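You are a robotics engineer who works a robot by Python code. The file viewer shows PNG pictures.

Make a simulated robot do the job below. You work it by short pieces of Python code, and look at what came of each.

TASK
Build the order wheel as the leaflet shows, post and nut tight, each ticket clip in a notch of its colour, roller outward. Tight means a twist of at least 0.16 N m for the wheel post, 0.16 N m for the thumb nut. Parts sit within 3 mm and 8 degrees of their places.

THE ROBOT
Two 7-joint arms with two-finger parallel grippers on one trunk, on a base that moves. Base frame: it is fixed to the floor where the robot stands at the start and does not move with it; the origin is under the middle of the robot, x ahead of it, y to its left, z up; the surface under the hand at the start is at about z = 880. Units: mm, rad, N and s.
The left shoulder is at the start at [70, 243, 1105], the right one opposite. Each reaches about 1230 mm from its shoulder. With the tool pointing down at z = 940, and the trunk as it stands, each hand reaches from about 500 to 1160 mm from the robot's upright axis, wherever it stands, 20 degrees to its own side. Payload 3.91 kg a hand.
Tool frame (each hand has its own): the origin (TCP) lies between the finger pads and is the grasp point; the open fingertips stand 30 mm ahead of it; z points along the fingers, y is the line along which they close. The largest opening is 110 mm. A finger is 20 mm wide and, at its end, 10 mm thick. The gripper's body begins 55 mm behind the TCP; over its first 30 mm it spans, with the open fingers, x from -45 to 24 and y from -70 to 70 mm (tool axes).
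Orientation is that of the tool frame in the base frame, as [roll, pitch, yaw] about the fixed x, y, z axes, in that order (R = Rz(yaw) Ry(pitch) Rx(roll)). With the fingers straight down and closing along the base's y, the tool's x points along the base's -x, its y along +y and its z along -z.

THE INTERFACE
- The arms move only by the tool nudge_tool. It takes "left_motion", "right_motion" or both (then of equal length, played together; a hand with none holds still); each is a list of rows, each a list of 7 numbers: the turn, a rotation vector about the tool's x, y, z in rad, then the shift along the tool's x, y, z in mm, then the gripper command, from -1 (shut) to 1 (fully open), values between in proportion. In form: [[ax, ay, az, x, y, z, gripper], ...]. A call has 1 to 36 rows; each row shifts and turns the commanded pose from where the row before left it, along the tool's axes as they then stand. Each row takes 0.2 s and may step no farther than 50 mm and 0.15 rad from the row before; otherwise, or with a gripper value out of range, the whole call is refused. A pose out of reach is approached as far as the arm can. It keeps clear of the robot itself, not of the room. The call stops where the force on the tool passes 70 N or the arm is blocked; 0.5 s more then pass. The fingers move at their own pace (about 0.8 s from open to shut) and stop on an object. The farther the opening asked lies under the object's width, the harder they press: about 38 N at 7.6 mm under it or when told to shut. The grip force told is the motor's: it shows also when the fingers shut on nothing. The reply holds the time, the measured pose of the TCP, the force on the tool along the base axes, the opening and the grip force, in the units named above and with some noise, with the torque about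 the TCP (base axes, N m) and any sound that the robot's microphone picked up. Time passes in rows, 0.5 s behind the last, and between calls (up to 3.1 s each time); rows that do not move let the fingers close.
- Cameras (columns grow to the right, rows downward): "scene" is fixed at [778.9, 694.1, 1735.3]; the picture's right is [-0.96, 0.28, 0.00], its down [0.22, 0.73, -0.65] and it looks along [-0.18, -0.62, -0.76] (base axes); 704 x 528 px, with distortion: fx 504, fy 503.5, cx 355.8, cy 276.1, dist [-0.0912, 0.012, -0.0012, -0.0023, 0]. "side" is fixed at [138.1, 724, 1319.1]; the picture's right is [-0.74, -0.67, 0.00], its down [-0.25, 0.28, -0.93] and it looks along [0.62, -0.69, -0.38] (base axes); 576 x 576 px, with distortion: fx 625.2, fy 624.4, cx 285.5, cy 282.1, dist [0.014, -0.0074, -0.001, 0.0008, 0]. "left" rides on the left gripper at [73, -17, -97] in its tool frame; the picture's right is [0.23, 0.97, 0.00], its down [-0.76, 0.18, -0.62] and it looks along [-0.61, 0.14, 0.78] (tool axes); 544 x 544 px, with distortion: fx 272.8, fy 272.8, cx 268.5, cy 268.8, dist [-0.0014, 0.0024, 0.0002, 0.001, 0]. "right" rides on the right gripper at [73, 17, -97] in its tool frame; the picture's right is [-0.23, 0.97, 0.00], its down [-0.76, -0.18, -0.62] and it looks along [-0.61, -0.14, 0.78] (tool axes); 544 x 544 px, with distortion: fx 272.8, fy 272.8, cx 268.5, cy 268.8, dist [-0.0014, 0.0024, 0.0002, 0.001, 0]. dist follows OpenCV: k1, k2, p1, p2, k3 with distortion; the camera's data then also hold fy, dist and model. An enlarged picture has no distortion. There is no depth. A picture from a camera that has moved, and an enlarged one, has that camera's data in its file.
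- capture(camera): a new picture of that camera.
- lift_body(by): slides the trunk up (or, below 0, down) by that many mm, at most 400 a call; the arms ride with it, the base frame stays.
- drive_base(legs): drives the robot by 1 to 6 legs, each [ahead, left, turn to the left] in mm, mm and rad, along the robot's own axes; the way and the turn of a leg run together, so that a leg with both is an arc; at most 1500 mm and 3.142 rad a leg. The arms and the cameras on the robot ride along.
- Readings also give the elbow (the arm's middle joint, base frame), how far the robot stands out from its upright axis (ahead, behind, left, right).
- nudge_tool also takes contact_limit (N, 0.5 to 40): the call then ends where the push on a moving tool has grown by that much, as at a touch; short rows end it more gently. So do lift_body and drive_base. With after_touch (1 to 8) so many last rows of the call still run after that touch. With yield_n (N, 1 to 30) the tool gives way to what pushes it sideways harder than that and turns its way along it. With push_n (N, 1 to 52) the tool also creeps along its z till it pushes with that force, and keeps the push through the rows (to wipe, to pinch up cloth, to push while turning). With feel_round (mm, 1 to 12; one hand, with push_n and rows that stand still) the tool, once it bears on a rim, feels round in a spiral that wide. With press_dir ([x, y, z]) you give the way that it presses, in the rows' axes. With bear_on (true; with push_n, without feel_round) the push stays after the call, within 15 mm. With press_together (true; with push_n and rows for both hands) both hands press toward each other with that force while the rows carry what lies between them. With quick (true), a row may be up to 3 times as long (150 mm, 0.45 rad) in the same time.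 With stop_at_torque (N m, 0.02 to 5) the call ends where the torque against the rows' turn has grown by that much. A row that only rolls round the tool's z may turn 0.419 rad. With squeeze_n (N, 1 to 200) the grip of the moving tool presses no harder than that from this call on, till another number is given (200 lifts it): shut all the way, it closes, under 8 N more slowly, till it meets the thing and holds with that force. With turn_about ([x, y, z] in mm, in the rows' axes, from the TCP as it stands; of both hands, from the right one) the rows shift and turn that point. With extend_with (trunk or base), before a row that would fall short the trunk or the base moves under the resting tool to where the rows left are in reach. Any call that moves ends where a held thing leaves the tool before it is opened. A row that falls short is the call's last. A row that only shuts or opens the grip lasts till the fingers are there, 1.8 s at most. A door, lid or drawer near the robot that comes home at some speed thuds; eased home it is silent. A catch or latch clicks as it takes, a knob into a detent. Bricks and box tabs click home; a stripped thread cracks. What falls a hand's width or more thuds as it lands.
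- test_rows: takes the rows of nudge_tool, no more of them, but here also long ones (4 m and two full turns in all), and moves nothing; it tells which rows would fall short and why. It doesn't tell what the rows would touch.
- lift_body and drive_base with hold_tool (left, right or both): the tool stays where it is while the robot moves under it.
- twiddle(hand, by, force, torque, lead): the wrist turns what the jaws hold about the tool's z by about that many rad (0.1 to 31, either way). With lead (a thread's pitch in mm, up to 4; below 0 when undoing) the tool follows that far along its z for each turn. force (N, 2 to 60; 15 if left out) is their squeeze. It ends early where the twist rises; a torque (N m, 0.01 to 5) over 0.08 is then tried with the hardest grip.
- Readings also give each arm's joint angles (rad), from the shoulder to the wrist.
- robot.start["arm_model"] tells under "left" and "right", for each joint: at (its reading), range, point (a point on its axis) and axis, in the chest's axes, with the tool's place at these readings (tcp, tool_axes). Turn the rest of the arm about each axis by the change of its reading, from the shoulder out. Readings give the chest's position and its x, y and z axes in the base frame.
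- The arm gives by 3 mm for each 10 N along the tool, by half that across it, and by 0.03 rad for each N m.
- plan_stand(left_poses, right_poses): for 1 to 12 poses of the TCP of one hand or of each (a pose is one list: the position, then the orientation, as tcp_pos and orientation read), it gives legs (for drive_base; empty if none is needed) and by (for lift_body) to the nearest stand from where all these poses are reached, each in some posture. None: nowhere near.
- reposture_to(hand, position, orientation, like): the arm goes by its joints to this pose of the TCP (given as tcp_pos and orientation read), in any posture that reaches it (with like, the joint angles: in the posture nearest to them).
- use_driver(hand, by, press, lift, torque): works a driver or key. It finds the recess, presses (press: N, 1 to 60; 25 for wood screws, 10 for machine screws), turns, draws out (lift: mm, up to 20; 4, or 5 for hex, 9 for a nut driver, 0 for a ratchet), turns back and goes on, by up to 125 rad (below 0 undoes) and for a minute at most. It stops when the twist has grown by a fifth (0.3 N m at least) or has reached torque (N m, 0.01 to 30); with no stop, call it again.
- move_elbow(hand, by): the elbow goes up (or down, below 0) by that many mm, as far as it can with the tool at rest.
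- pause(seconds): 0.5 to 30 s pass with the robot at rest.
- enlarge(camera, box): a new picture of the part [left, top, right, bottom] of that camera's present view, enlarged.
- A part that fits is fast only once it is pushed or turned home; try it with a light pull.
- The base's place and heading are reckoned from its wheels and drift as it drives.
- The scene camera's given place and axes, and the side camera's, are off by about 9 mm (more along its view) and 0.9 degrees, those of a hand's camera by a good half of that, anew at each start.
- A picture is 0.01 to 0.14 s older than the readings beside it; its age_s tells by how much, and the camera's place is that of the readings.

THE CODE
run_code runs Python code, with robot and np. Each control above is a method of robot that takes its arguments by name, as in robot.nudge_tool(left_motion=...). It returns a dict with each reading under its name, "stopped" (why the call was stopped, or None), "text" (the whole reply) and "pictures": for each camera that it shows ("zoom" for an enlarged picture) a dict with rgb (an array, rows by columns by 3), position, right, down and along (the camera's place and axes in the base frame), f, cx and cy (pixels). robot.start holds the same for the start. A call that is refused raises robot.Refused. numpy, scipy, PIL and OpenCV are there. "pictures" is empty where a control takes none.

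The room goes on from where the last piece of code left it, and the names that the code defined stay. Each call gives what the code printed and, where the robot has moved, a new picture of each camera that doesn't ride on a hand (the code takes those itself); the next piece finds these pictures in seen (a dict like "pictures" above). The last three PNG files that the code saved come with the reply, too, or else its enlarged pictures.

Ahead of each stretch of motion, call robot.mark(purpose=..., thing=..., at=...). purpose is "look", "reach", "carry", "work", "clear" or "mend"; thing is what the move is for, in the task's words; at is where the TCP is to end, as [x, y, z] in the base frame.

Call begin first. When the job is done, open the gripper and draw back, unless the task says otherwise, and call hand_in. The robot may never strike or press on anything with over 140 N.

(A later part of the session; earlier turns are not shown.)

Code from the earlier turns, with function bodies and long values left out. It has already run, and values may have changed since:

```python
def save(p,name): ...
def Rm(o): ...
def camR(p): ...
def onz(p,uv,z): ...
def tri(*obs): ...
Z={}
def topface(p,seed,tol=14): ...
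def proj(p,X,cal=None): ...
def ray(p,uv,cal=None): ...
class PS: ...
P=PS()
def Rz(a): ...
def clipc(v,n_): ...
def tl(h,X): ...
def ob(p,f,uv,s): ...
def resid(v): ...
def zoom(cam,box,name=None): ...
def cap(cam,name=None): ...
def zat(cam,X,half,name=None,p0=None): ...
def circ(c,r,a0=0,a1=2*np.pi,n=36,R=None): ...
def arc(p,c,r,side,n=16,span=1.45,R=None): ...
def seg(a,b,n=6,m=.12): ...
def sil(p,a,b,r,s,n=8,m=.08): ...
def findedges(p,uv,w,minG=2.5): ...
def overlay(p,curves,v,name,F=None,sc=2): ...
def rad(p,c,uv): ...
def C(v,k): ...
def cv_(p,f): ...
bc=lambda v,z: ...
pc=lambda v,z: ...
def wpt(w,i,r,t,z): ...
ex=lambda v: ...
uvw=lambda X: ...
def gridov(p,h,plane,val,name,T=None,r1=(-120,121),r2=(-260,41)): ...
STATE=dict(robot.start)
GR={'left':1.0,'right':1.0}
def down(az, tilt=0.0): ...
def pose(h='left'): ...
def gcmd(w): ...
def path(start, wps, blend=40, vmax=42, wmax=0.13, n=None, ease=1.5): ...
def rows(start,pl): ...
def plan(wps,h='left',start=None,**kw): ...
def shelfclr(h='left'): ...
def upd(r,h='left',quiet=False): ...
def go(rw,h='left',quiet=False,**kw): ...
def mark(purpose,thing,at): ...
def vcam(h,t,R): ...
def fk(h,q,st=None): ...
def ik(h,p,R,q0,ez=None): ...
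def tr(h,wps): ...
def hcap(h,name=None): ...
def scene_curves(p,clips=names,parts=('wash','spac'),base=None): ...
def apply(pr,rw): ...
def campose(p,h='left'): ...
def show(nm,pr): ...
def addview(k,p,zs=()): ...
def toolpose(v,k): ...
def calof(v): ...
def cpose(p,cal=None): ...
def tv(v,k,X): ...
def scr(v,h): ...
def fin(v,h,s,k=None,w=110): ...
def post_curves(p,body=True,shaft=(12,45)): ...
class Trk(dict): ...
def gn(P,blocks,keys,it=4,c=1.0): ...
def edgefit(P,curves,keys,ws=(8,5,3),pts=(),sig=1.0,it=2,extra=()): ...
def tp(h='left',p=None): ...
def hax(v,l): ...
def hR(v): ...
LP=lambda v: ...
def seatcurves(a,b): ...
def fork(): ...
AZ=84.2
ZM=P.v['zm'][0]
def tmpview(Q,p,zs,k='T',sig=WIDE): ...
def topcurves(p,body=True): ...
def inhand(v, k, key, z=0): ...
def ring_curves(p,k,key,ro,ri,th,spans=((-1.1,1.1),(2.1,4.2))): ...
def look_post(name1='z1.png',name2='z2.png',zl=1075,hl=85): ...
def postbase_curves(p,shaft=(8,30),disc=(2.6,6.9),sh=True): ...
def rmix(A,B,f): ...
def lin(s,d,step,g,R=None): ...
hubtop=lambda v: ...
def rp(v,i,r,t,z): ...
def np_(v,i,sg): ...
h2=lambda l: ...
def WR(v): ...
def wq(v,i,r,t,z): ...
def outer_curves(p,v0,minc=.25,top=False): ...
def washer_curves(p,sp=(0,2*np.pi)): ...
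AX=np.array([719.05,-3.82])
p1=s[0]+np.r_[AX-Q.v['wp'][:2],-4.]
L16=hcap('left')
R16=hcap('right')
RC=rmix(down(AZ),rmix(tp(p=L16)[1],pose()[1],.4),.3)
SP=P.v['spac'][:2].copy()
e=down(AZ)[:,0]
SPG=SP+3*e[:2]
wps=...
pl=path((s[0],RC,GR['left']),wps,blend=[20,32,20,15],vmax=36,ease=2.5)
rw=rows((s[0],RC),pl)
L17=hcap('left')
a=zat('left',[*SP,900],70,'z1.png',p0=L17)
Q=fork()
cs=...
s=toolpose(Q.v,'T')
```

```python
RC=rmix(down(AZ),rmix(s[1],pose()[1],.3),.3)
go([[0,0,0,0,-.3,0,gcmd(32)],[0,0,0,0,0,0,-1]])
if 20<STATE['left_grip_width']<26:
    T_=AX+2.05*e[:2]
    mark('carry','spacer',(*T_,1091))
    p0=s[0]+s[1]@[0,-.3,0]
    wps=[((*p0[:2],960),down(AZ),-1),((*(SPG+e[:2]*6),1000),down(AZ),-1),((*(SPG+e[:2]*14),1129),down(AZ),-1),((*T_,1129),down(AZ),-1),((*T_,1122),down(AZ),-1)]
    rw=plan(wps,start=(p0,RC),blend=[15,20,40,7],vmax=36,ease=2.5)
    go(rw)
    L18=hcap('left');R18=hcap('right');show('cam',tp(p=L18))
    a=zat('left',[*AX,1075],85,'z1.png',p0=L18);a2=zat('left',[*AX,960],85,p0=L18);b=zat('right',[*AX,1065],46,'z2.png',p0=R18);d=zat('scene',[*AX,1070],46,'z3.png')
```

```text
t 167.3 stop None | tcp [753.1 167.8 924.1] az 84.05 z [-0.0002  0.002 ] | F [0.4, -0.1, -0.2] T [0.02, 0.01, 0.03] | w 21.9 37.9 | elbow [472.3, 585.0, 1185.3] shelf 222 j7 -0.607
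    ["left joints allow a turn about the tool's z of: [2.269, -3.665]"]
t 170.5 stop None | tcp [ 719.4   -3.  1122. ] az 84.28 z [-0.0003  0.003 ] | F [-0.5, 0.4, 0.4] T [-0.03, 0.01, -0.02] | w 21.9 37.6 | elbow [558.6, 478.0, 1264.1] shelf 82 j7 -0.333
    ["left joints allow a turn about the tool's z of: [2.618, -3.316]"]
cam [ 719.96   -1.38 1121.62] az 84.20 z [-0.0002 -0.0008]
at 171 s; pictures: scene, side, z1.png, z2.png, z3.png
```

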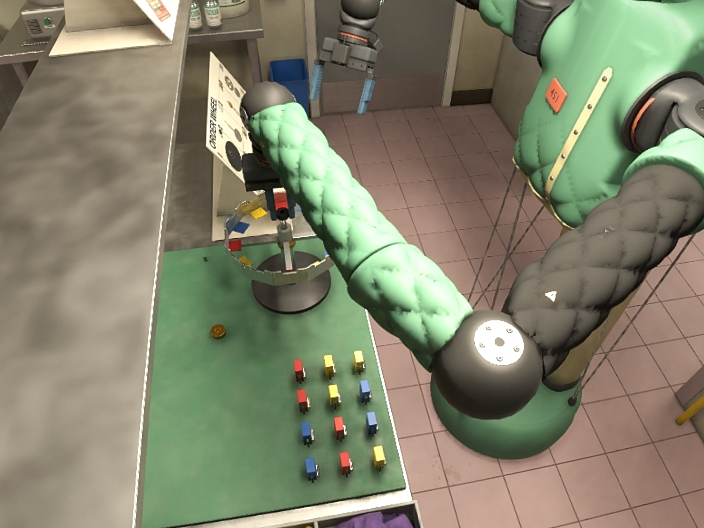

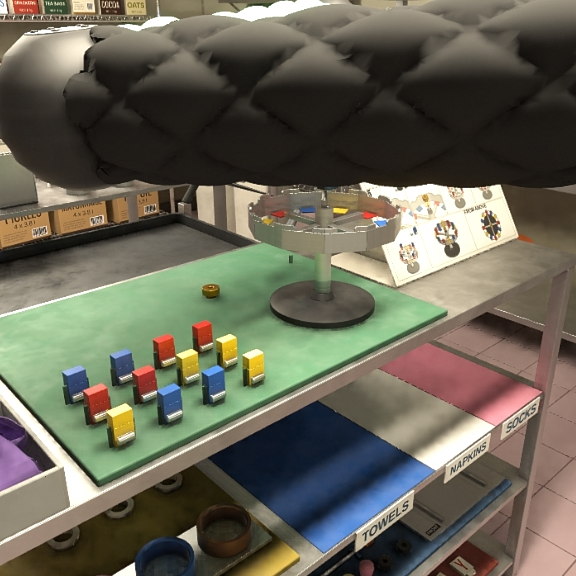

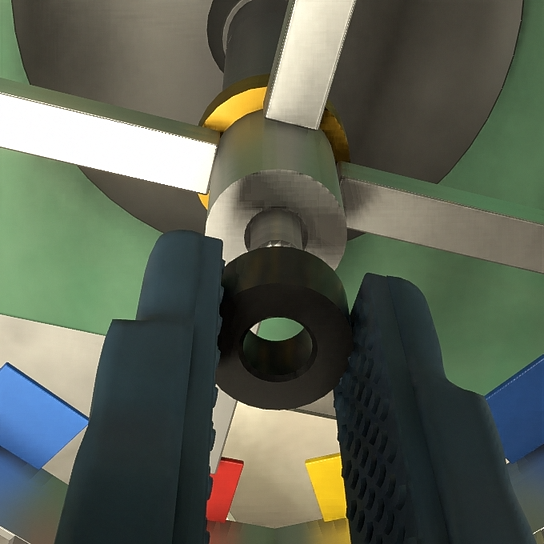

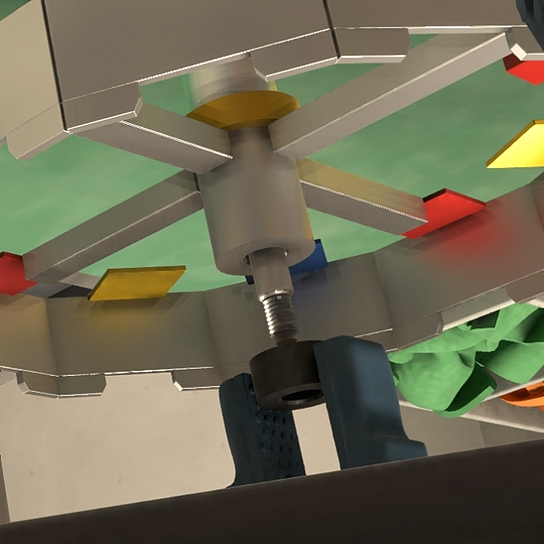

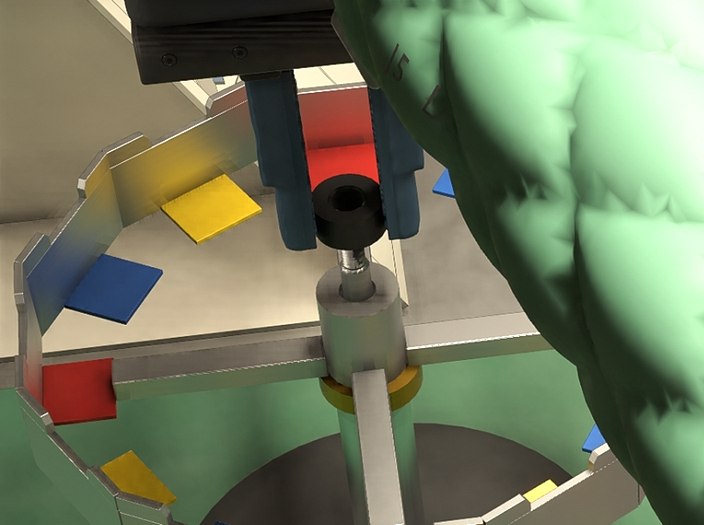

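```python
P.add('wp',[*AX,1025.5,0,0,-.101],[.3,.3,.3,.02,.02,.05])
def tip_curves(p):
    cs=[(p,lambda v,s_=s_:sil(p,hax(v,v['pl'][0]-11),hax(v,v['pl'][0]-1),v['post'][4],s_,6)) for s_ in (-1,1)]
    cs+=[(p,lambda v,s_=s_:sil(p,wq(v,0,0,0,12),wq(v,0,0,0,34),13.95,s_,8)) for s_ in (-1,1)]
    cs.append((p,lambda v:circ(wq(v,0,0,0,v['hh'][0]),13.93,n=30,R=WR(v))))
    return cs
def hover_fit(L,Rr_,a,a2,b,d,ih0,ro,th,ri=6.2,hub=True):
    Q=fork();tmpview(Q,L,[a,a2]);tmpview(Q,Rr_,[b],'TR');Q.add('ih',ih0,[1.5,1,1.5,.02,.02]);Q.add('wp',P.v['wp'],[.3,.3,.3,.02,.02,.05])
    cs=[(a2,lambda v:circ(bc(v,v['base'][3]),v['base'][2],1.6,3.3,30)),(a2,lambda v:circ(bc(v,v['base'][3]),v['base'][2],-.3,.6,20)),(a2,lambda v:circ(bc(v,v['bz'][0]),v['boss'][0],1.3,3.0,14))]+washer_curves(a,(1.6,2.7))
    if hub: cs+=[(a,lambda v:circ(wq(v,0,0,0,v['hh'][0]),13.93,-.1,3.1,24,R=WR(v)))]
    cs+=ring_curves(a,'T','ih',ro,ri,th)+tip_curves(b)+tip_curves(d)+outer_curves(b,Q.v)
    for p in (b,d):
        cs+=[(p,lambda v,p=p:arc(p,inhand(v,'T','ih')[0],ro,'far',10,1.0)),(p,lambda v,p=p:arc(p,inhand(v,'T','ih',-th)[0],ro,'near',10,1.0))]
    cs+=[(b,lambda v:sil(b,inhand(v,'T','ih',-th)[0],inhand(v,'T','ih')[0],ro,-1,6))]
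    print(edgefit(Q,cs,['vT','vTR','ih','wp'],(10,7,5,3)))
    for k in ('vT','vTR','ih','wp'): print(k,Q.v[k],Q.sd[k])
    return Q,cs
Q,cs=hover_fit(L18,R18,a,a2,b,d,[-2,-.2,19.8,0,0],11.96,11.7)
s=toolpose(Q.v,'T');show('true',s);cb=inhand(Q.v,'T','ih',-11.7);print(cb[0],cb[1][:,2])
overlay(a,cs,Q.v,'z1.png',sc=1);overlay(b,cs,Q.v,'z2.png',sc=1);overlay(d,cs,Q.v,'z3.png',sc=1)
```

```text
(0.2641675743494373, 309)
vT [-0.1881 -1.0421  0.1161 -0.0031  0.0006 -0.0004] [0.1538 0.1001 0.1822 0.0005 0.0009 0.003 ]
vTR [ 0.1987  0.0802  0.3336 -0.0017  0.0014  0.0017] [0.6556 0.7028 0.7151 0.0022 0.002  0.0025]
ih [-1.6034 -0.1704 20.3452  0.0071  0.0088] [0.1157 0.0591 0.1972 0.0078 0.0051]
wp [ 719.0625   -4.1584 1025.318     0.0019    0.0064   -0.0999] [0.133  0.1615 0.1463 0.0035 0.0042 0.0025]
true [ 718.9    -1.46 1121.5 ] az 84.22 z [ 0.003  -0.0005]
[ 718.5963   -2.9472 1089.4548] [ 0.0032 -0.0089  1.    ]
at 171 s; pictures: z1.png, z2.png, z3.png
```

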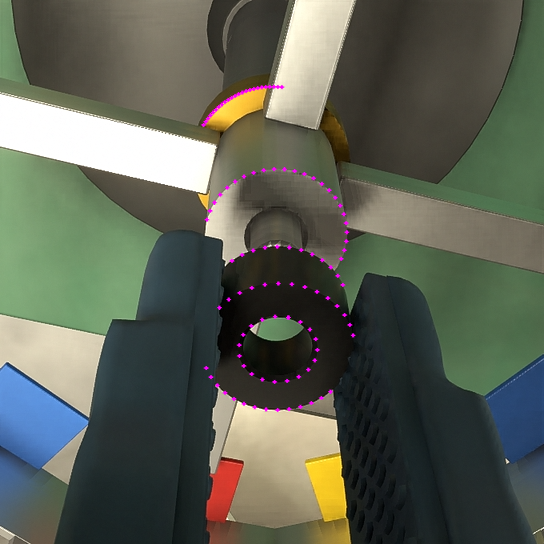

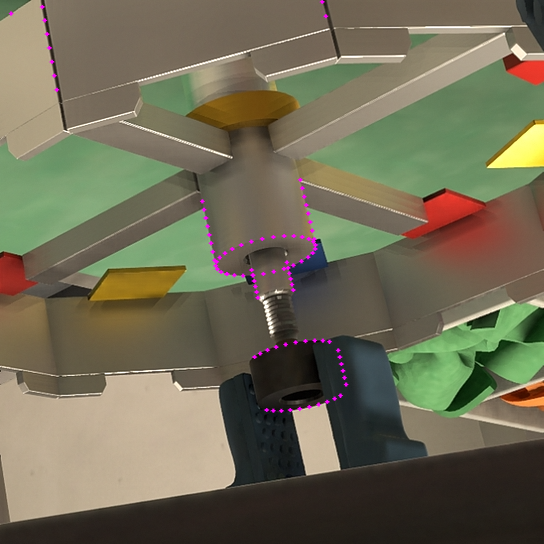

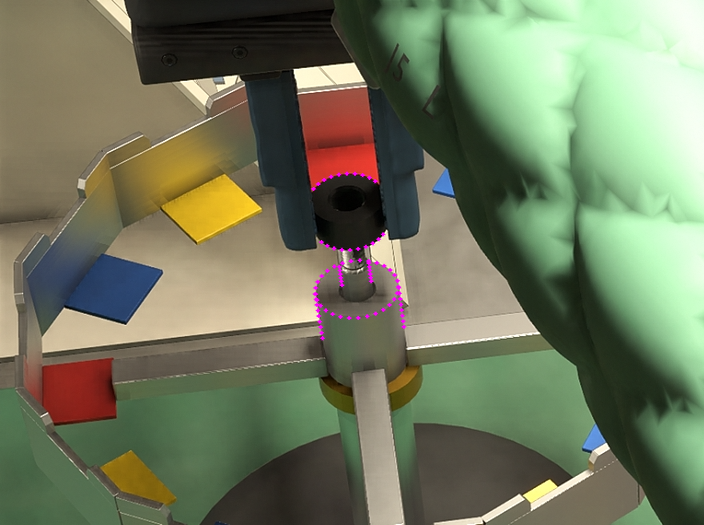

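```python
RC=rmix(down(AZ),rmix(s[1],pose()[1],.3),.3)
p1=s[0]+np.r_[np.array([719.1,-3.9])-cb[0][:2],-2.5]
pl=[(p1,down(AZ),-1)]+lin(p1,[0,0,-24],4,-1,down(AZ))+lin(p1+[0,0,-24],[0,0,-8],2,-1,down(AZ))
go(rows((s[0],RC),pl),contact_limit=5)
L19=hcap('left');R19=hcap('right');show('cam',tp(p=L19))
a=zat('left',[*AX,1060],80,'z1.png',p0=L19);b=zat('right',[*AX,1065],46,'z2.png',p0=R19)
def poly(v,k='nut'):
    a_=v['ny'][0]+np.arange(12)*np.pi/6;return C(v,k),a_
best=[]
for y0 in np.radians([0,7.5,15,22.5]):
    Q=fork();Q.add('ny',[y0,14.4],[.3,1])
    def side_(v,i):
        a_=v['ny'][0]+i*np.pi/6;n=np.array([np.cos(a_),np.sin(a_),0]);t=np.array([-n[1],n[0],0]);c=C(v,'nut')+n*v['ny'][1];return seg(c-t*3.8,c+t*3.8,4,.15)
    cs=[(Z[k],lambda v,i=i:side_(v,i)) for k in ('S_nut','D_nut') for i in range(12)]
    m=edgefit(Q,cs,['ny','nut'],(3,2,2));best.append((m[0],np.degrees(Q.v['ny'][0])%30,Q.v['ny'][1],Q.v['nut'].copy()))
print(best)
```

```text
t 173.3 stop stopped in row 11 (left hand): the force on the tool changed by as much as was asked; the commanded pose now lies on the row's line, as far along as the tool got | tcp [ 719.3   -2.4 1091.6] az 84.17 z [-0.0004  0.002 ] | F [0.2, -0.7, 2.7] T [-0.02, -0.01, 0.01] | w 21.9 38.5 | elbow [556.6, 475.1, 1248.0] shelf 97 j7 -0.339
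    ["left joints allow a turn about the tool's z of: [2.618, -3.316]", "stopped in row 11 (left hand): the force on the tool changed by as much as was asked; the commanded pose now lies on the row's line, as far along as the tool got"]
cam [ 720.27   -2.29 1091.53] az 84.27 z [ 0.    -0.001]
[(0.23628750563646025, np.float64(26.590449812164135), np.float64(14.517540913363511), array([884.875 ,  88.1867, 908.1135,  14.6413])), (0.24441858312578932, np.float64(0.895034727466847), np.float64(14.560290606010975), array([884.8747,  88.1602, 908.0955,  14.6413])), (0.22128738077302798, np.float64(22.61276601032853), np.float64(14.556292578890899), array([884.8337,  88.1825, 908.1361,  14.6413])), (0.22437811065164806, np.float64(25.78921117204343), np.float64(14.517127713033057), array([884.8614,  88.2045, 908.1337,  14.6413]))]
at 173 s; pictures: scene, side, z1.png, z2.png
```

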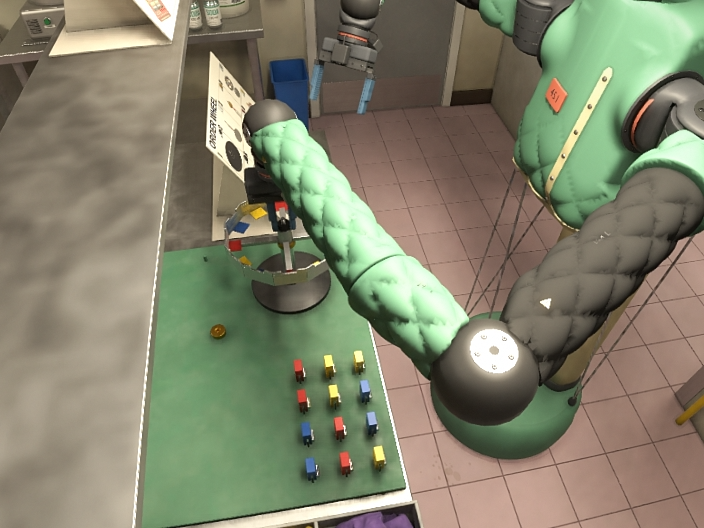

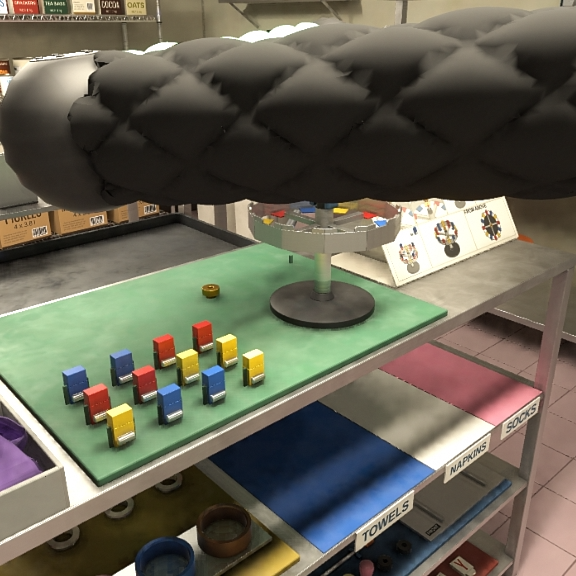

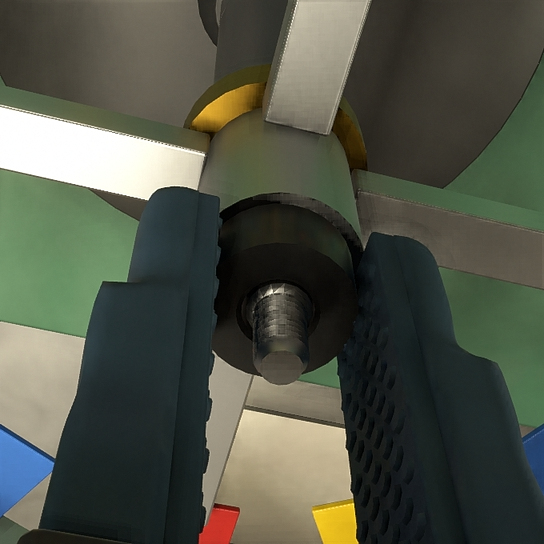

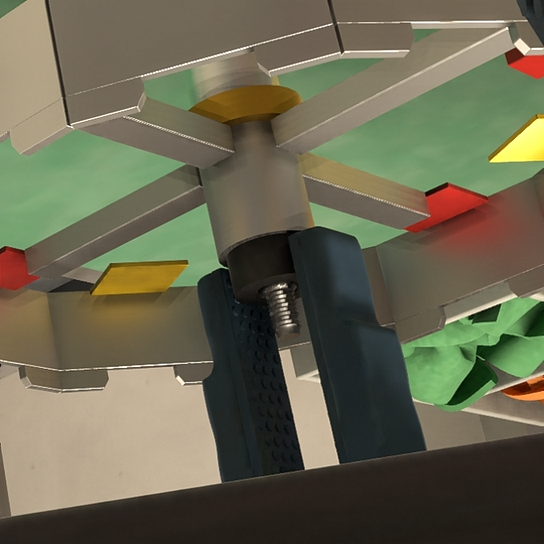

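```python
s=(np.array([719.4,-2.4,1091.5]),None);RC=rmix(down(AZ),rmix(tp(p=L19)[1],pose()[1],.4),.3)
NU=np.array([884.85,88.2]);AZN=54.2;er=(NU-AX)/np.linalg.norm(NU-AX)
mark('clear','spacer',s[0]+[3,30,12])
go([[0,0,0,0,0,0,gcmd(38)]],quiet=True)
mark('reach','thumb nut',(*NU,924.5))
wps=[(s[0]+[0,0,13],down(AZ),gcmd(40)),(s[0]+e*45+[0,0,14],down(AZ),gcmd(44)),((822,140,1102),down(65),gcmd(44)),((*(NU+er*8),1010),down(AZN),gcmd(44)),((*NU,960),down(AZN),gcmd(44)),((*NU,924.5),down(AZN),gcmd(44))]
pl=path((s[0],RC,GR['left']),wps,blend=[8,20,30,25,15],vmax=34,ease=2.5)
print([(int(np.linalg.norm(q[0][:2]-AX)),int(q[0][2]),int(uvw(q[0])[0])) for q in pl])
rw=rows((s[0],RC),pl);tx=robot.test_rows(left_motion=rw)['text'];print(len(rw),tx)
ok=all(q[0][2]>1097 or not 95<np.linalg.norm(q[0][:2]-AX)<150 for q in pl)
if ok and tx.startswith('every'):
    go(rw)
    L20=hcap('left');show('cam',tp(p=L20))
    a=zat('left',[*NU,903],70,'z1.png',p0=L20)
```

```text
[(1, 1098, 715), (18, 1104, 715), (51, 1105, 721), (82, 1104, 741), (114, 1103, 762), (147, 1102, 784), (174, 1091, 809), (180, 1067, 831), (186, 1042, 851), (193, 1017, 870), (193, 984, 874), (189, 951, 871), (189, 931, 871), (189, 924, 871)]
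14 every row is in reach
t 177.3 stop None | tcp [886.5  87.8 925. ] az 53.92 z [0.0031 0.0015] | F [0.3, -0.1, 0.3] T [-0.01, 0.01, 0.04] | w 43.8 0.0 | elbow [549.1, 466.3, 1181.9] shelf 187 j7 -1.272
    ["left joints allow a turn about the tool's z of: [1.745, -4.363]"]
cam [884.99  87.52 925.36] az 53.88 z [0.0006 0.0011]
at 177 s; pictures: scene, side, z1.png
```

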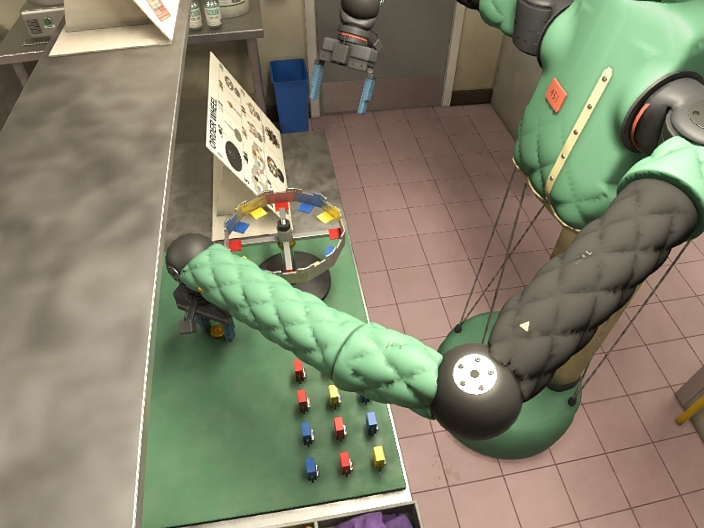

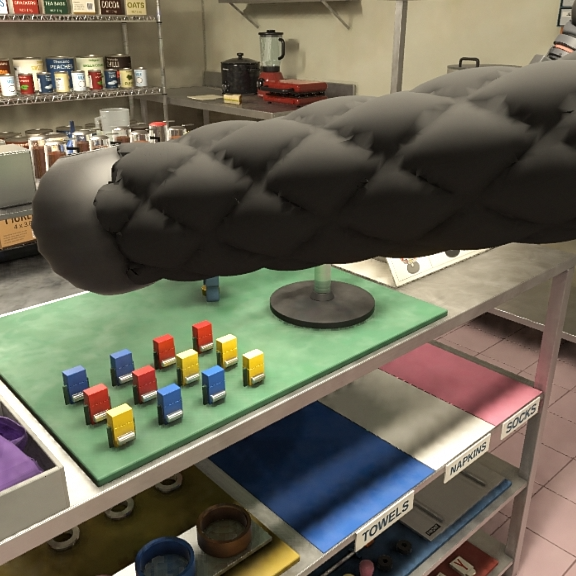

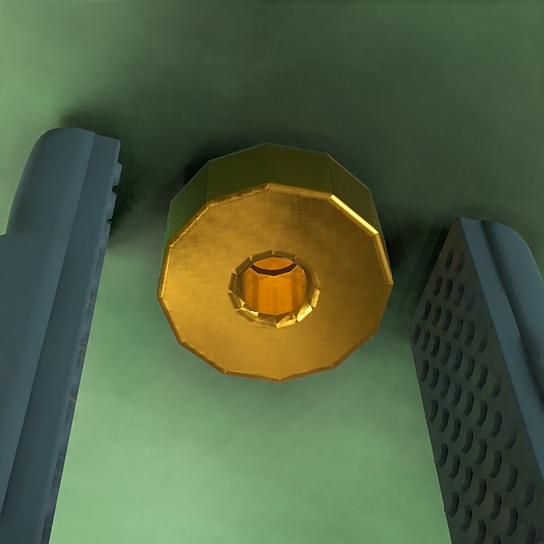

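```python
Q=fork();tmpview(Q,L20,[a]);Q.add('ny',[np.radians(24.2),14.5],[.05,.15]);Q.v['nut'][:3]=[*NU,908.15]
V=np.array([[268,184],[332,195],[378,233],[393,285],[378,333],[337,368],[280,381],[223,372],[179,342],[158,298],[168,245],[207,204.]])
def nv(v): a_=v['ny'][0]+np.radians(15+30)-np.arange(12)*np.pi/6;return C(v,'nut')-[0,0,.3]+np.c_[np.cos(a_),np.sin(a_),0*a_]*v['ny'][1]/np.cos(np.pi/12)
print((proj(a,nv(Q.v),Q.v)-V).round(0).tolist())
sh=int(np.argmin([np.abs(np.roll(proj(a,nv(Q.v),Q.v),k,0)-V).sum() for k in range(12)]))
print(edgefit(Q,[],['vT','ny'],(9,3),[(a,lambda v:np.roll(nv(v),sh,0),V,2)],it=4),np.degrees(Q.v['ny'][0]),Q.v['ny'][1]);s=toolpose(Q.v,'T');show('true',s)
off=s[1].T@(C(Q.v,'nut')-s[0]);print(Q.v['vT'],off)
if np.abs(off[:2]).max()<2.5:
    RC=rmix(down(AZN),rmix(s[1],pose()[1],.3),.3)
    go([[0,0,0,float(off[0]),float(off[1]),0,gcmd(37)],[0,0,0,0,0,0,-1]])
    if 25<STATE['left_grip_width']<31:
        mark('carry','thumb nut',(*AX,1110))
        p0=np.r_[NU,s[0][2]];hz=s[0][2]-ZM
        wps=[((*NU,960),down(AZN),-1),((*(NU+er*5),1010),down(AZN),-1),((812,150,1100),down(75),-1),((765,100,1130),down(100),-1),((*AX,1131),down(120),-1),((*AX,1085.3+hz+5),down(120),-1)]
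        pl=path((p0,RC,-1),wps,blend=[15,25,30,25,7],vmax=34,ease=2.5)
        print([(int(np.linalg.norm(q[0][:2]-AX)),int(q[0][2]),int(uvw(q[0])[0])) for q in pl])
        rw=rows((p0,RC),pl);print(robot.test_rows(left_motion=rw)['text'])
```

```text
[[-0.0, 3.0], [-1.0, 6.0], [-3.0, 7.0], [-5.0, 6.0], [-9.0, 6.0], [-11.0, 6.0], [-10.0, 5.0], [-8.0, 4.0], [-8.0, 2.0], [-7.0, -2.0], [-5.0, -0.0], [-2.0, -0.0]]
(0.4150013994439945, 24) 26.471904854941336 14.444164545952148
true [884.8   87.67 925.67] az 53.88 z [0.0008 0.001 ]
[ 0.0164 -0.2417 -0.3112 -0.0003  0.     -0.0001] [ 0.4332 -0.271  17.5234]
t 178.3 stop None | tcp [885.3  89.3 926.3] az 53.86 z [-0.0003  0.004 ] | F [0.2, 0.1, 0.8] T [0.01, 0.01, 0.03] | w 29.0 37.8 | elbow [549.1, 466.3, 1181.9] shelf 186 j7 -1.272
    ["left joints allow a turn about the tool's z of: [1.745, -4.363]"]
[(189, 932, 871), (189, 951, 871), (192, 984, 873), (191, 1014, 868), (184, 1037, 849), (180, 1059, 829), (178, 1081, 809), (171, 1101, 789), (154, 1111, 776), (135, 1120, 764), (114, 1127, 753), (83, 1130, 741), (51, 1130, 731), (18, 1130, 721), (2, 1130, 716), (0, 1124, 715)]
every row is in reach
at 178 s; pictures: scene, side
```

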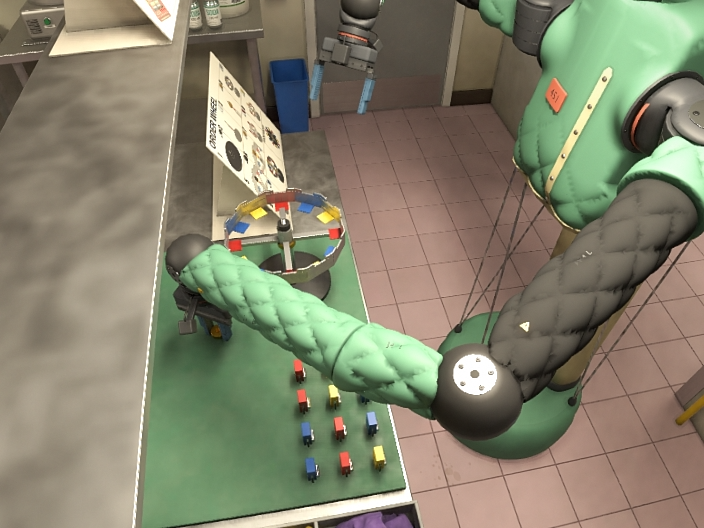

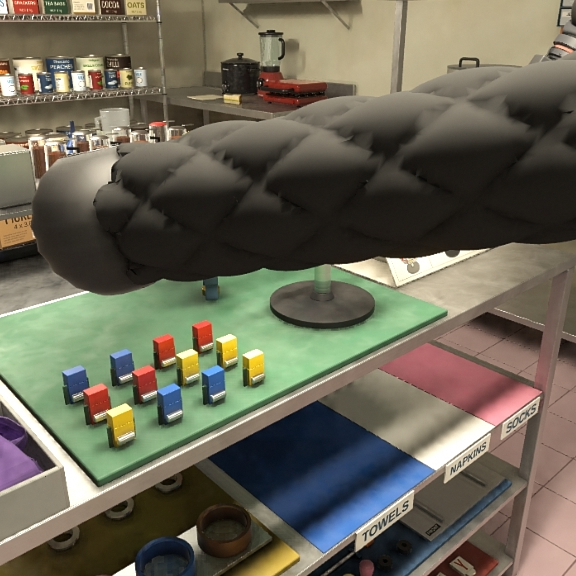

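```python
go(rw)
L21=hcap('left');R21=hcap('right');show('cam',tp(p=L21))
a=zat('left',[*AX,1075],85,'z1.png',p0=L21);a2=zat('left',[*AX,960],85,p0=L21);b=zat('right',[*AX,1065],46,'z2.png',p0=R21);d=zat('scene',[*AX,1070],46,'z3.png')
```

```text
t 181.9 stop None | tcp [ 719.6   -4.1 1124.3] az 120.03 z [0.0017 0.0022] | F [-0.9, -0.1, -0.9] T [0.06, 0.02, 0.04] | w 29.0 38.0 | elbow [560.3, 473.2, 1261.2] shelf 81 j7 0.291
    ["left joints allow a turn about the tool's z of: [3.142, -2.793]"]
cam [ 719.64   -3.07 1124.18] az 120.02 z [-0.0003 -0.0006]
at 182 s; pictures: scene, side, z1.png, z2.png, z3.png
```

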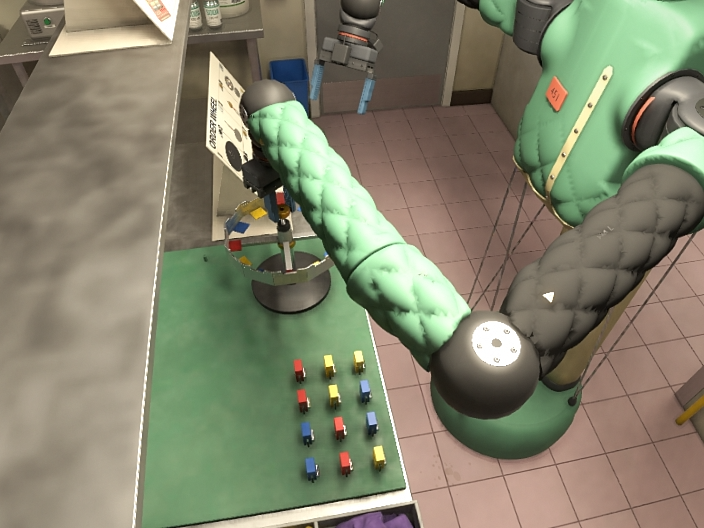

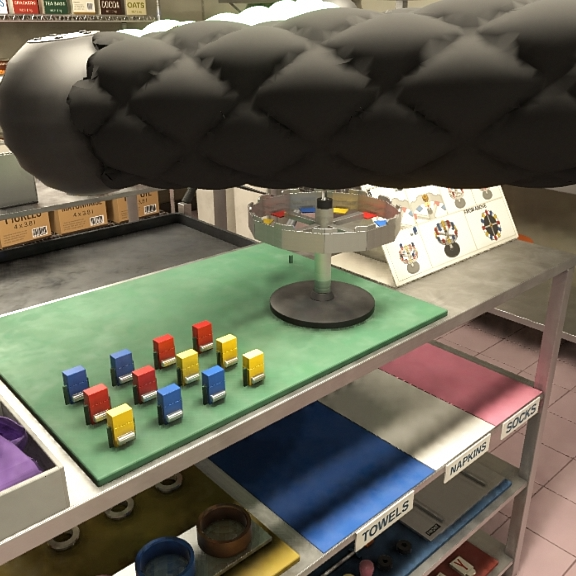

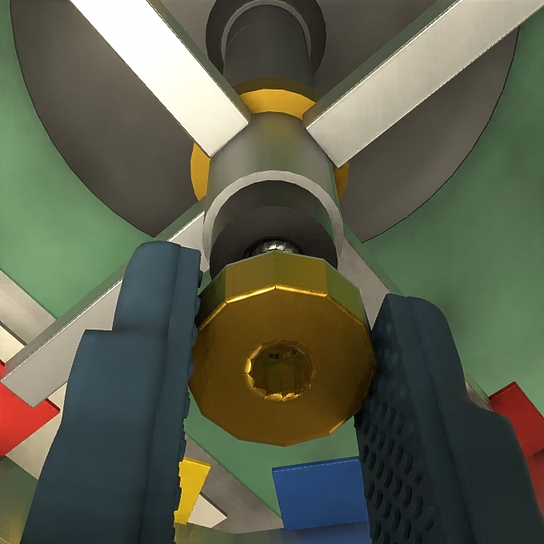

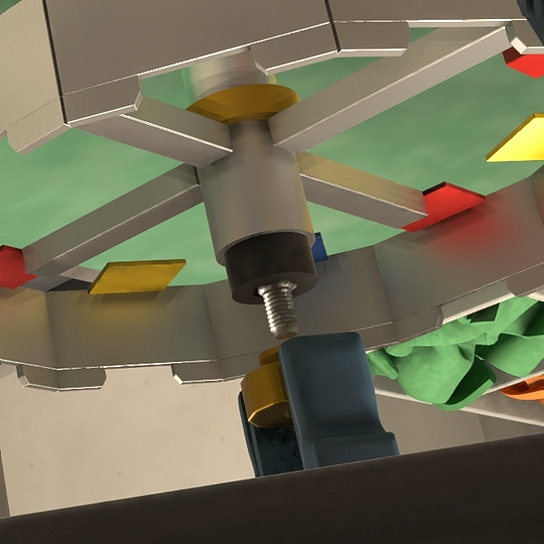

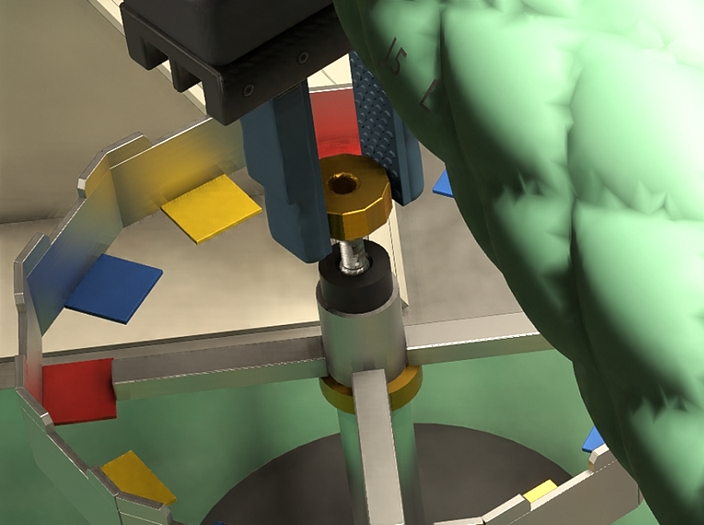

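```python
Q=fork();tmpview(Q,L21,[a,a2]);tmpview(Q,R21,[b],'TR');Q.add('ih',[0,-.2,17.6,0,0],[1,.5,1,.02,.02]);Q.add('wp',P.v['wp'],[.3,.3,.3,.02,.02,.05]);Q.add('ny',[0,14.45,11],[.2,.1,1]);Q.add('sz',[*AX,1071.2],[.3,.3,.7])
def nside(v,i,z,n=4):
    c,R=inhand(v,'T','ih',z);a_=v['ny'][0]+i*np.pi/6;nn=R@[np.cos(a_),np.sin(a_),0];t=R@[-np.sin(a_),np.cos(a_),0];c=c+nn*v['ny'][1];return seg(c-t*3.8,c+t*3.8,n,.15)
def nvert(v,ii,z=0):
    c,R=inhand(v,'T','ih',z);a_=v['ny'][0]+(np.array(ii)+.5)*np.pi/6;return c+np.c_[np.cos(a_),np.sin(a_),0*a_]@R.T*v['ny'][1]/np.cos(np.pi/12)
print(proj(a,nvert(Q.v,range(12),-.3),Q.v).round().tolist())
V=np.array([[275,286],[225,301],[328,295],[364,326],[203,414],[240,439],[287,447],[331,435.]])
ii=[int(np.argmin(np.linalg.norm(proj(a,nvert(Q.v,range(12)),Q.v)-u,axis=1))) for u in V];print(ii)
Vb=np.array([[275,250],[226,265],[325,259.]])
pts=[(a,lambda v:nvert(v,ii,-.3),V,2),(a,lambda v:nvert(v,ii[:3],-v['ny'][2]),Vb,2),(d,lambda v:inhand(v,'T','ih')[0],np.array([[343.5,183.5]]),1.5)]
cs=[(a2,lambda v:circ(bc(v,v['base'][3]),v['base'][2],3.4,4.6,20)),(a2,lambda v:circ(bc(v,v['base'][3]),v['base'][2],-.4,.7,20)),(a2,lambda v:circ(bc(v,v['bz'][0]),v['boss'][0],.8,3.4,20))]+washer_curves(a,(1.7,2.5))
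cs+=[(a,lambda v:circ(wq(v,0,0,0,v['hh'][0]),13.93,.5,3.7,24,R=WR(v)))]
for p in (b,d):
    cs+=[(p,lambda v,p=p,s_=s_:sil(p,wq(v,0,0,0,12),wq(v,0,0,0,34),13.95,s_,8)) for s_ in (-1,1)]+[(p,lambda v,p=p:arc(p,wq(v,0,0,0,v['hh'][0]),13.93,'near',12,1.2))]
    cs+=[(p,lambda v,p=p:arc(p,v['sz'],11.96,'far',12,1.4))]+[(p,lambda v,p=p,s_=s_:sil(p,v['sz']-[0,0,11],v['sz'],11.96,s_,5)) for s_ in (-1,1)]
cs+=outer_curves(b,Q.v)
print(edgefit(Q,cs,['vT','vTR','ih','wp','ny','sz'],(10,7,5),pts))
cs+=[(d,lambda v,i=i:nside(v,i,-.3)) for i in range(12)]+[(b,lambda v:sil(b,inhand(v,'T','ih',-11)[0],inhand(v,'T','ih')[0],14.7,1,6))]
print(edgefit(Q,cs,['vT','vTR','ih','wp','ny','sz'],(4,3),pts))
for k in ('vT','vTR','ih','wp','ny','sz'): print(k,Q.v[k],Q.sd[k])
s=toolpose(Q.v,'T');show('true',s);cb=inhand(Q.v,'T','ih',-16.6);print(cb[0],cb[1][:,2])
overlay(a,cs+[(a,pts[0][1])],Q.v,'z1.png',sc=1);overlay(b,cs,Q.v,'z2.png',sc=1);overlay(d,cs,Q.v,'z3.png',sc=1)
```

```text
[[280.0, 279.0], [229.0, 292.0], [194.0, 326.0], [184.0, 368.0], [200.0, 406.0], [235.0, 433.0], [281.0, 442.0], [326.0, 431.0], [362.0, 404.0], [377.0, 364.0], [367.0, 322.0], [332.0, 290.0]]
[0, 1, 11, 10, 4, 5, 6, 7]
(0.2608006343776381, 235)
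(0.2645177065852471, 271)
vT [ 0.1236 -0.7613 -0.0359 -0.0053  0.0008  0.0001] [0.103  0.1591 0.1884 0.0007 0.0006 0.003 ]
vTR [-0.4943  0.1102 -0.1782 -0.0003 -0.     -0.001 ] [0.719  0.7039 0.7623 0.0021 0.0021 0.0024]
ih [-0.5186  0.0153 16.789  -0.0029  0.0218] [0.1685 0.0706 0.2615 0.0076 0.0074]
wp [ 719.1437   -3.9296 1025.9063    0.0083    0.0005   -0.1002] [0.1568 0.1708 0.1819 0.0039 0.0054 0.0026]
ny [ 0.0511 14.4849 11.2557] [0.0042 0.0678 0.2475]
sz [ 719.0022   -3.9901 1071.013 ] [0.0874 0.1729 0.1845]
true [ 718.92   -3.34 1124.21] az 120.02 z [0.0039 0.0027]
[ 719.187    -3.3529 1090.8288] [ 0.0045 -0.0231  0.9997]
at 182 s; pictures: z1.png, z2.png, z3.png
```

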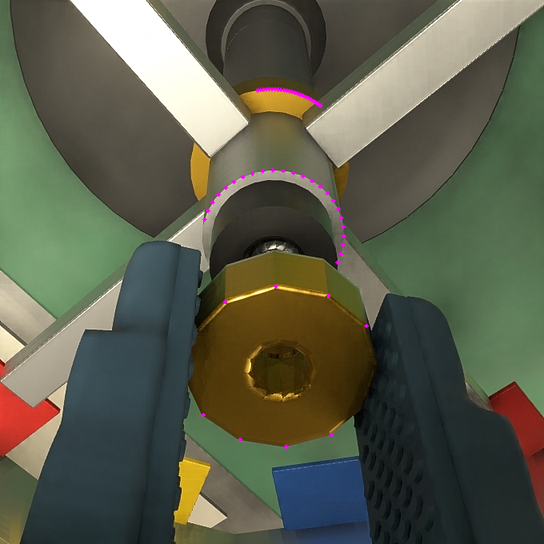

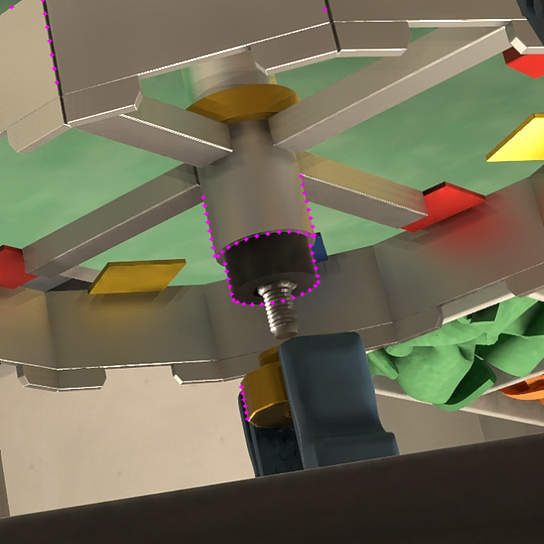

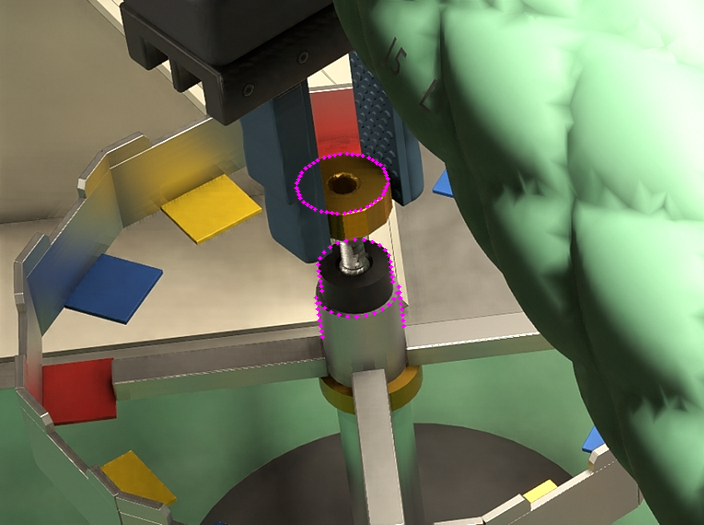

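```python
P.add('sz',Q.v['sz'],[.3,.3,.3])
RC=rmix(down(120),rmix(s[1],pose()[1],.3),.3)
p1=s[0]+np.r_[np.array([719.05,-3.9])-cb[0][:2],-2.]
pl=[(p1,down(120),-1)]+lin(p1,[0,0,-16.5],1.5,-1,down(120))
go(rows((s[0],RC),pl),contact_limit=4)
L22=hcap('left');R22=hcap('right');show('cam',tp(p=L22))
a=zat('left',[*AX,1070],80,'z1.png',p0=L22);b=zat('right',[*AX,1065],46,'z2.png',p0=R22)
```

```text
t 184.5 stop stopped in row 11 (left hand): the force on the tool changed by as much as was asked; the commanded pose now lies on the row's line, as far along as the tool got | tcp [ 718.7   -4.4 1110.9] az 119.86 z [0.     0.0012] | F [-0.9, -0.8, -1.7] T [-0.01, 0.04, 0.03] | w 29.0 38.0 | elbow [555.2, 473.8, 1257.9] shelf 87 j7 0.288
    ["left joints allow a turn about the tool's z of: [3.142, -2.793]", "stopped in row 11 (left hand): the force on the tool changed by as much as was asked; the commanded pose now lies on the row's line, as far along as the tool got"]
cam [ 719.97   -3.94 1111.42] az 119.90 z [0.0003 0.0008]
at 184 s; pictures: scene, side, z1.png, z2.png
```

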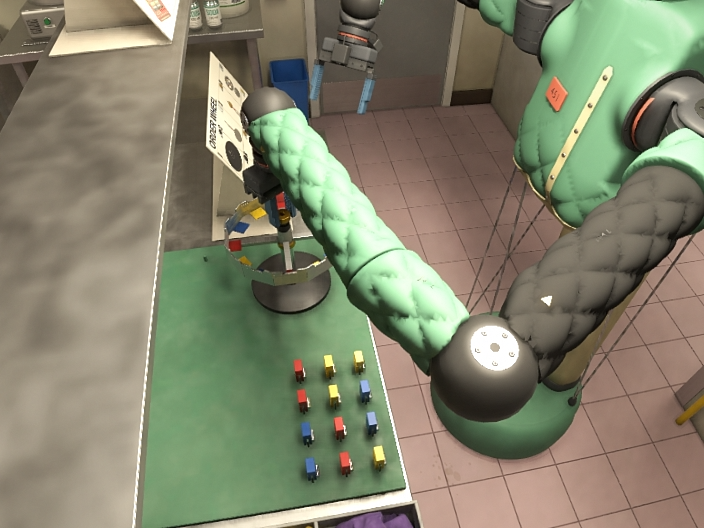

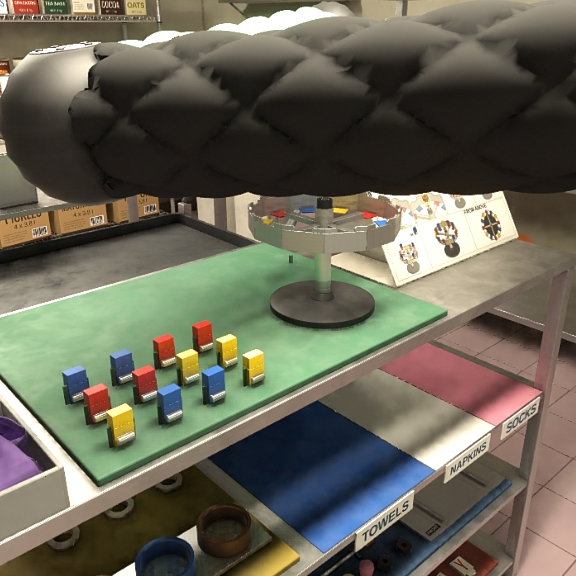

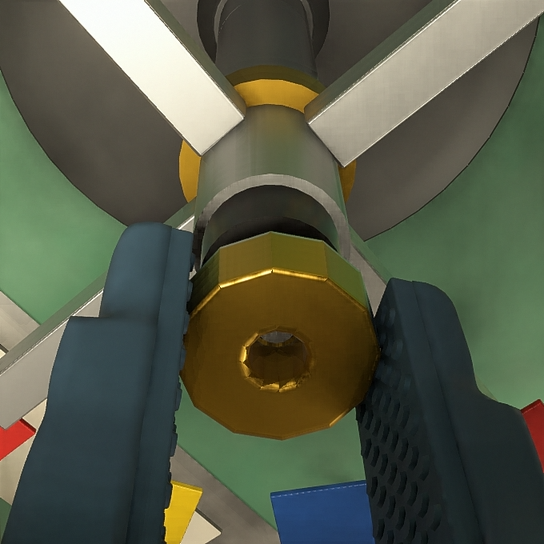

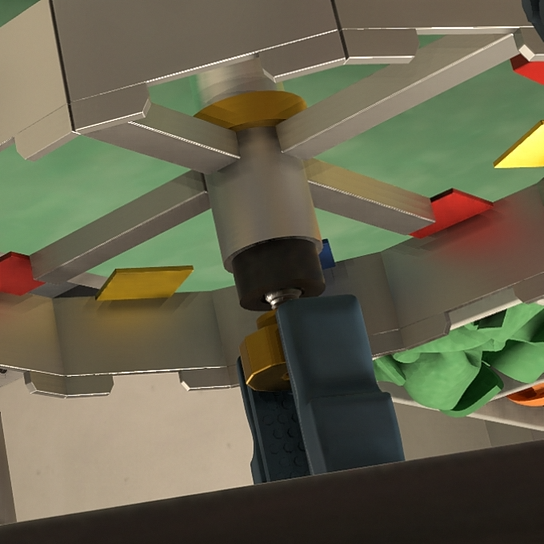

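```python
mark('work','thumb nut',(*AX,1106))
r=robot.twiddle(hand='left',by=31,force=15,torque=0.25,lead=1.25);upd(r);print(r['left_joint angles'],r['text'][-160:])
L23=hcap('left');R23=hcap('right');show('cam',tp(p=L23))
a=zat('left',[*AX,1070],80,'z1.png',p0=L23);b=zat('right',[*AX,1065],46,'z2.png',p0=R23)
```

```text
t 244.4 stop None | tcp [ 719.2   -5.3 1107.9] az -40.51 z [-0.002   0.0038] | F [0.6, 0.7, -0.5] T [-0.01, 0.0, 0.0] | w 45.3 0.0 | elbow [554.0, 455.0, 1179.0] shelf 88 j7 -2.534
    ['left_mean force: [-0.33, 0.34, -0.12]', 'right_mean force: [-0.18, 0.04, -0.07]', 'fingers rolled: 18.5', 'strokes: 7']
[1.3, 0.473, -1.234, 1.855, 1.386, -1.836, -2.534]  540.0, 852.0]
chest position: [9.5, -4.0, 1301.6]
chest axes: [[1.0, 0.0, -0.0083], [0.0, 1.0, 0.0027], [0.0083, -0.0027, 1.0]]
fingers rolled: 18.5
strokes: 7
cam [ 718.32   -4.59 1107.51] az -40.58 z [-0.004   0.0053]
at 244 s; pictures: scene, side, z1.png, z2.png
```

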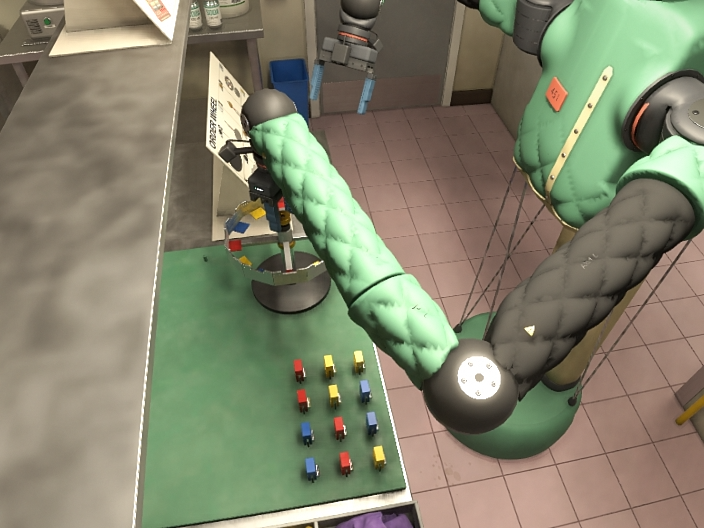

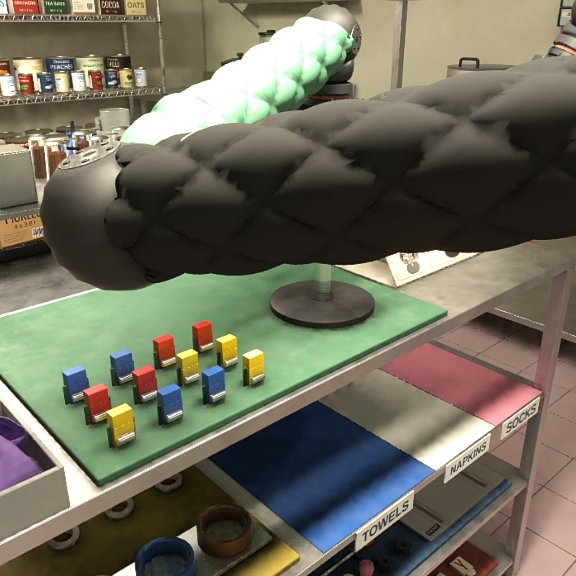

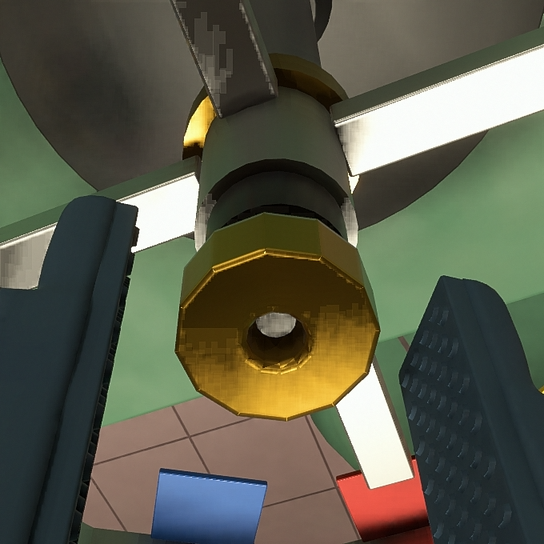

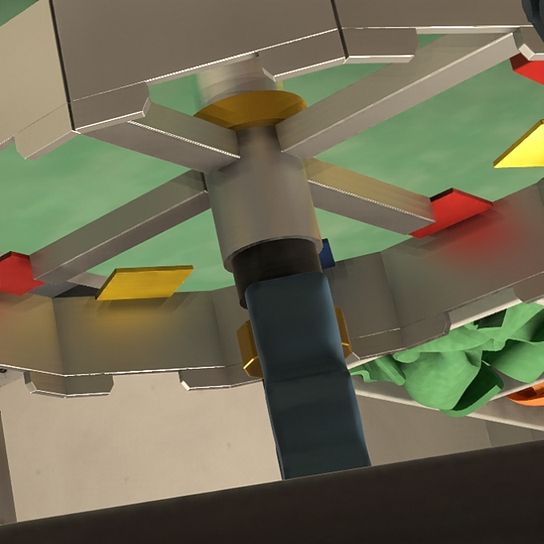

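```python
mark('work','thumb nut',(*AX,1106))
r=robot.twiddle(hand='left',by=16,force=15,torque=0.25,lead=1.25);upd(r);print(r['left_joint angles'],r['text'][-160:])
L24=hcap('left');R24=hcap('right');show('cam',tp(p=L24))
a=zat('left',[*AX,1070],80,'z1.png',p0=L24);b=zat('right',[*AX,1065],46,'z2.png',p0=R24);d=zat('scene',[*AX,1070],46,'z3.png')
```

```text
t 288.2 stop the twist at the wrist rose to the torque asked for | tcp [ 718.6   -5.1 1104.7] az 142.32 z [-0.0083  0.0056] | F [-0.1, -0.6, -1.4] T [0.0, -0.04, -0.01] | w 45.4 0.0 | elbow [537.8, 422.2, 1096.7] shelf 89 j7 0.606
    ['left_mean force: [-0.04, -0.01, -0.1]', 'right_mean force: [0.08, 0.09, -0.1]', 'fingers rolled: 6.912', 'strokes: 5']
[1.122, 0.396, -1.016, 1.854, 1.241, -2.018, 0.606]  [[1.0, 0.0, -0.0082], [0.0, 1.0, 0.0029], [0.0082, -0.0029, 1.0]]
fingers rolled: 6.912
strokes: 5
stopped: the twist at the wrist rose to the torque asked for
cam [ 719.44   -3.18 1105.2 ] az 142.47 z [-0.0082  0.003 ]
at 288 s; pictures: scene, side, z1.png, z2.png, z3.png
```

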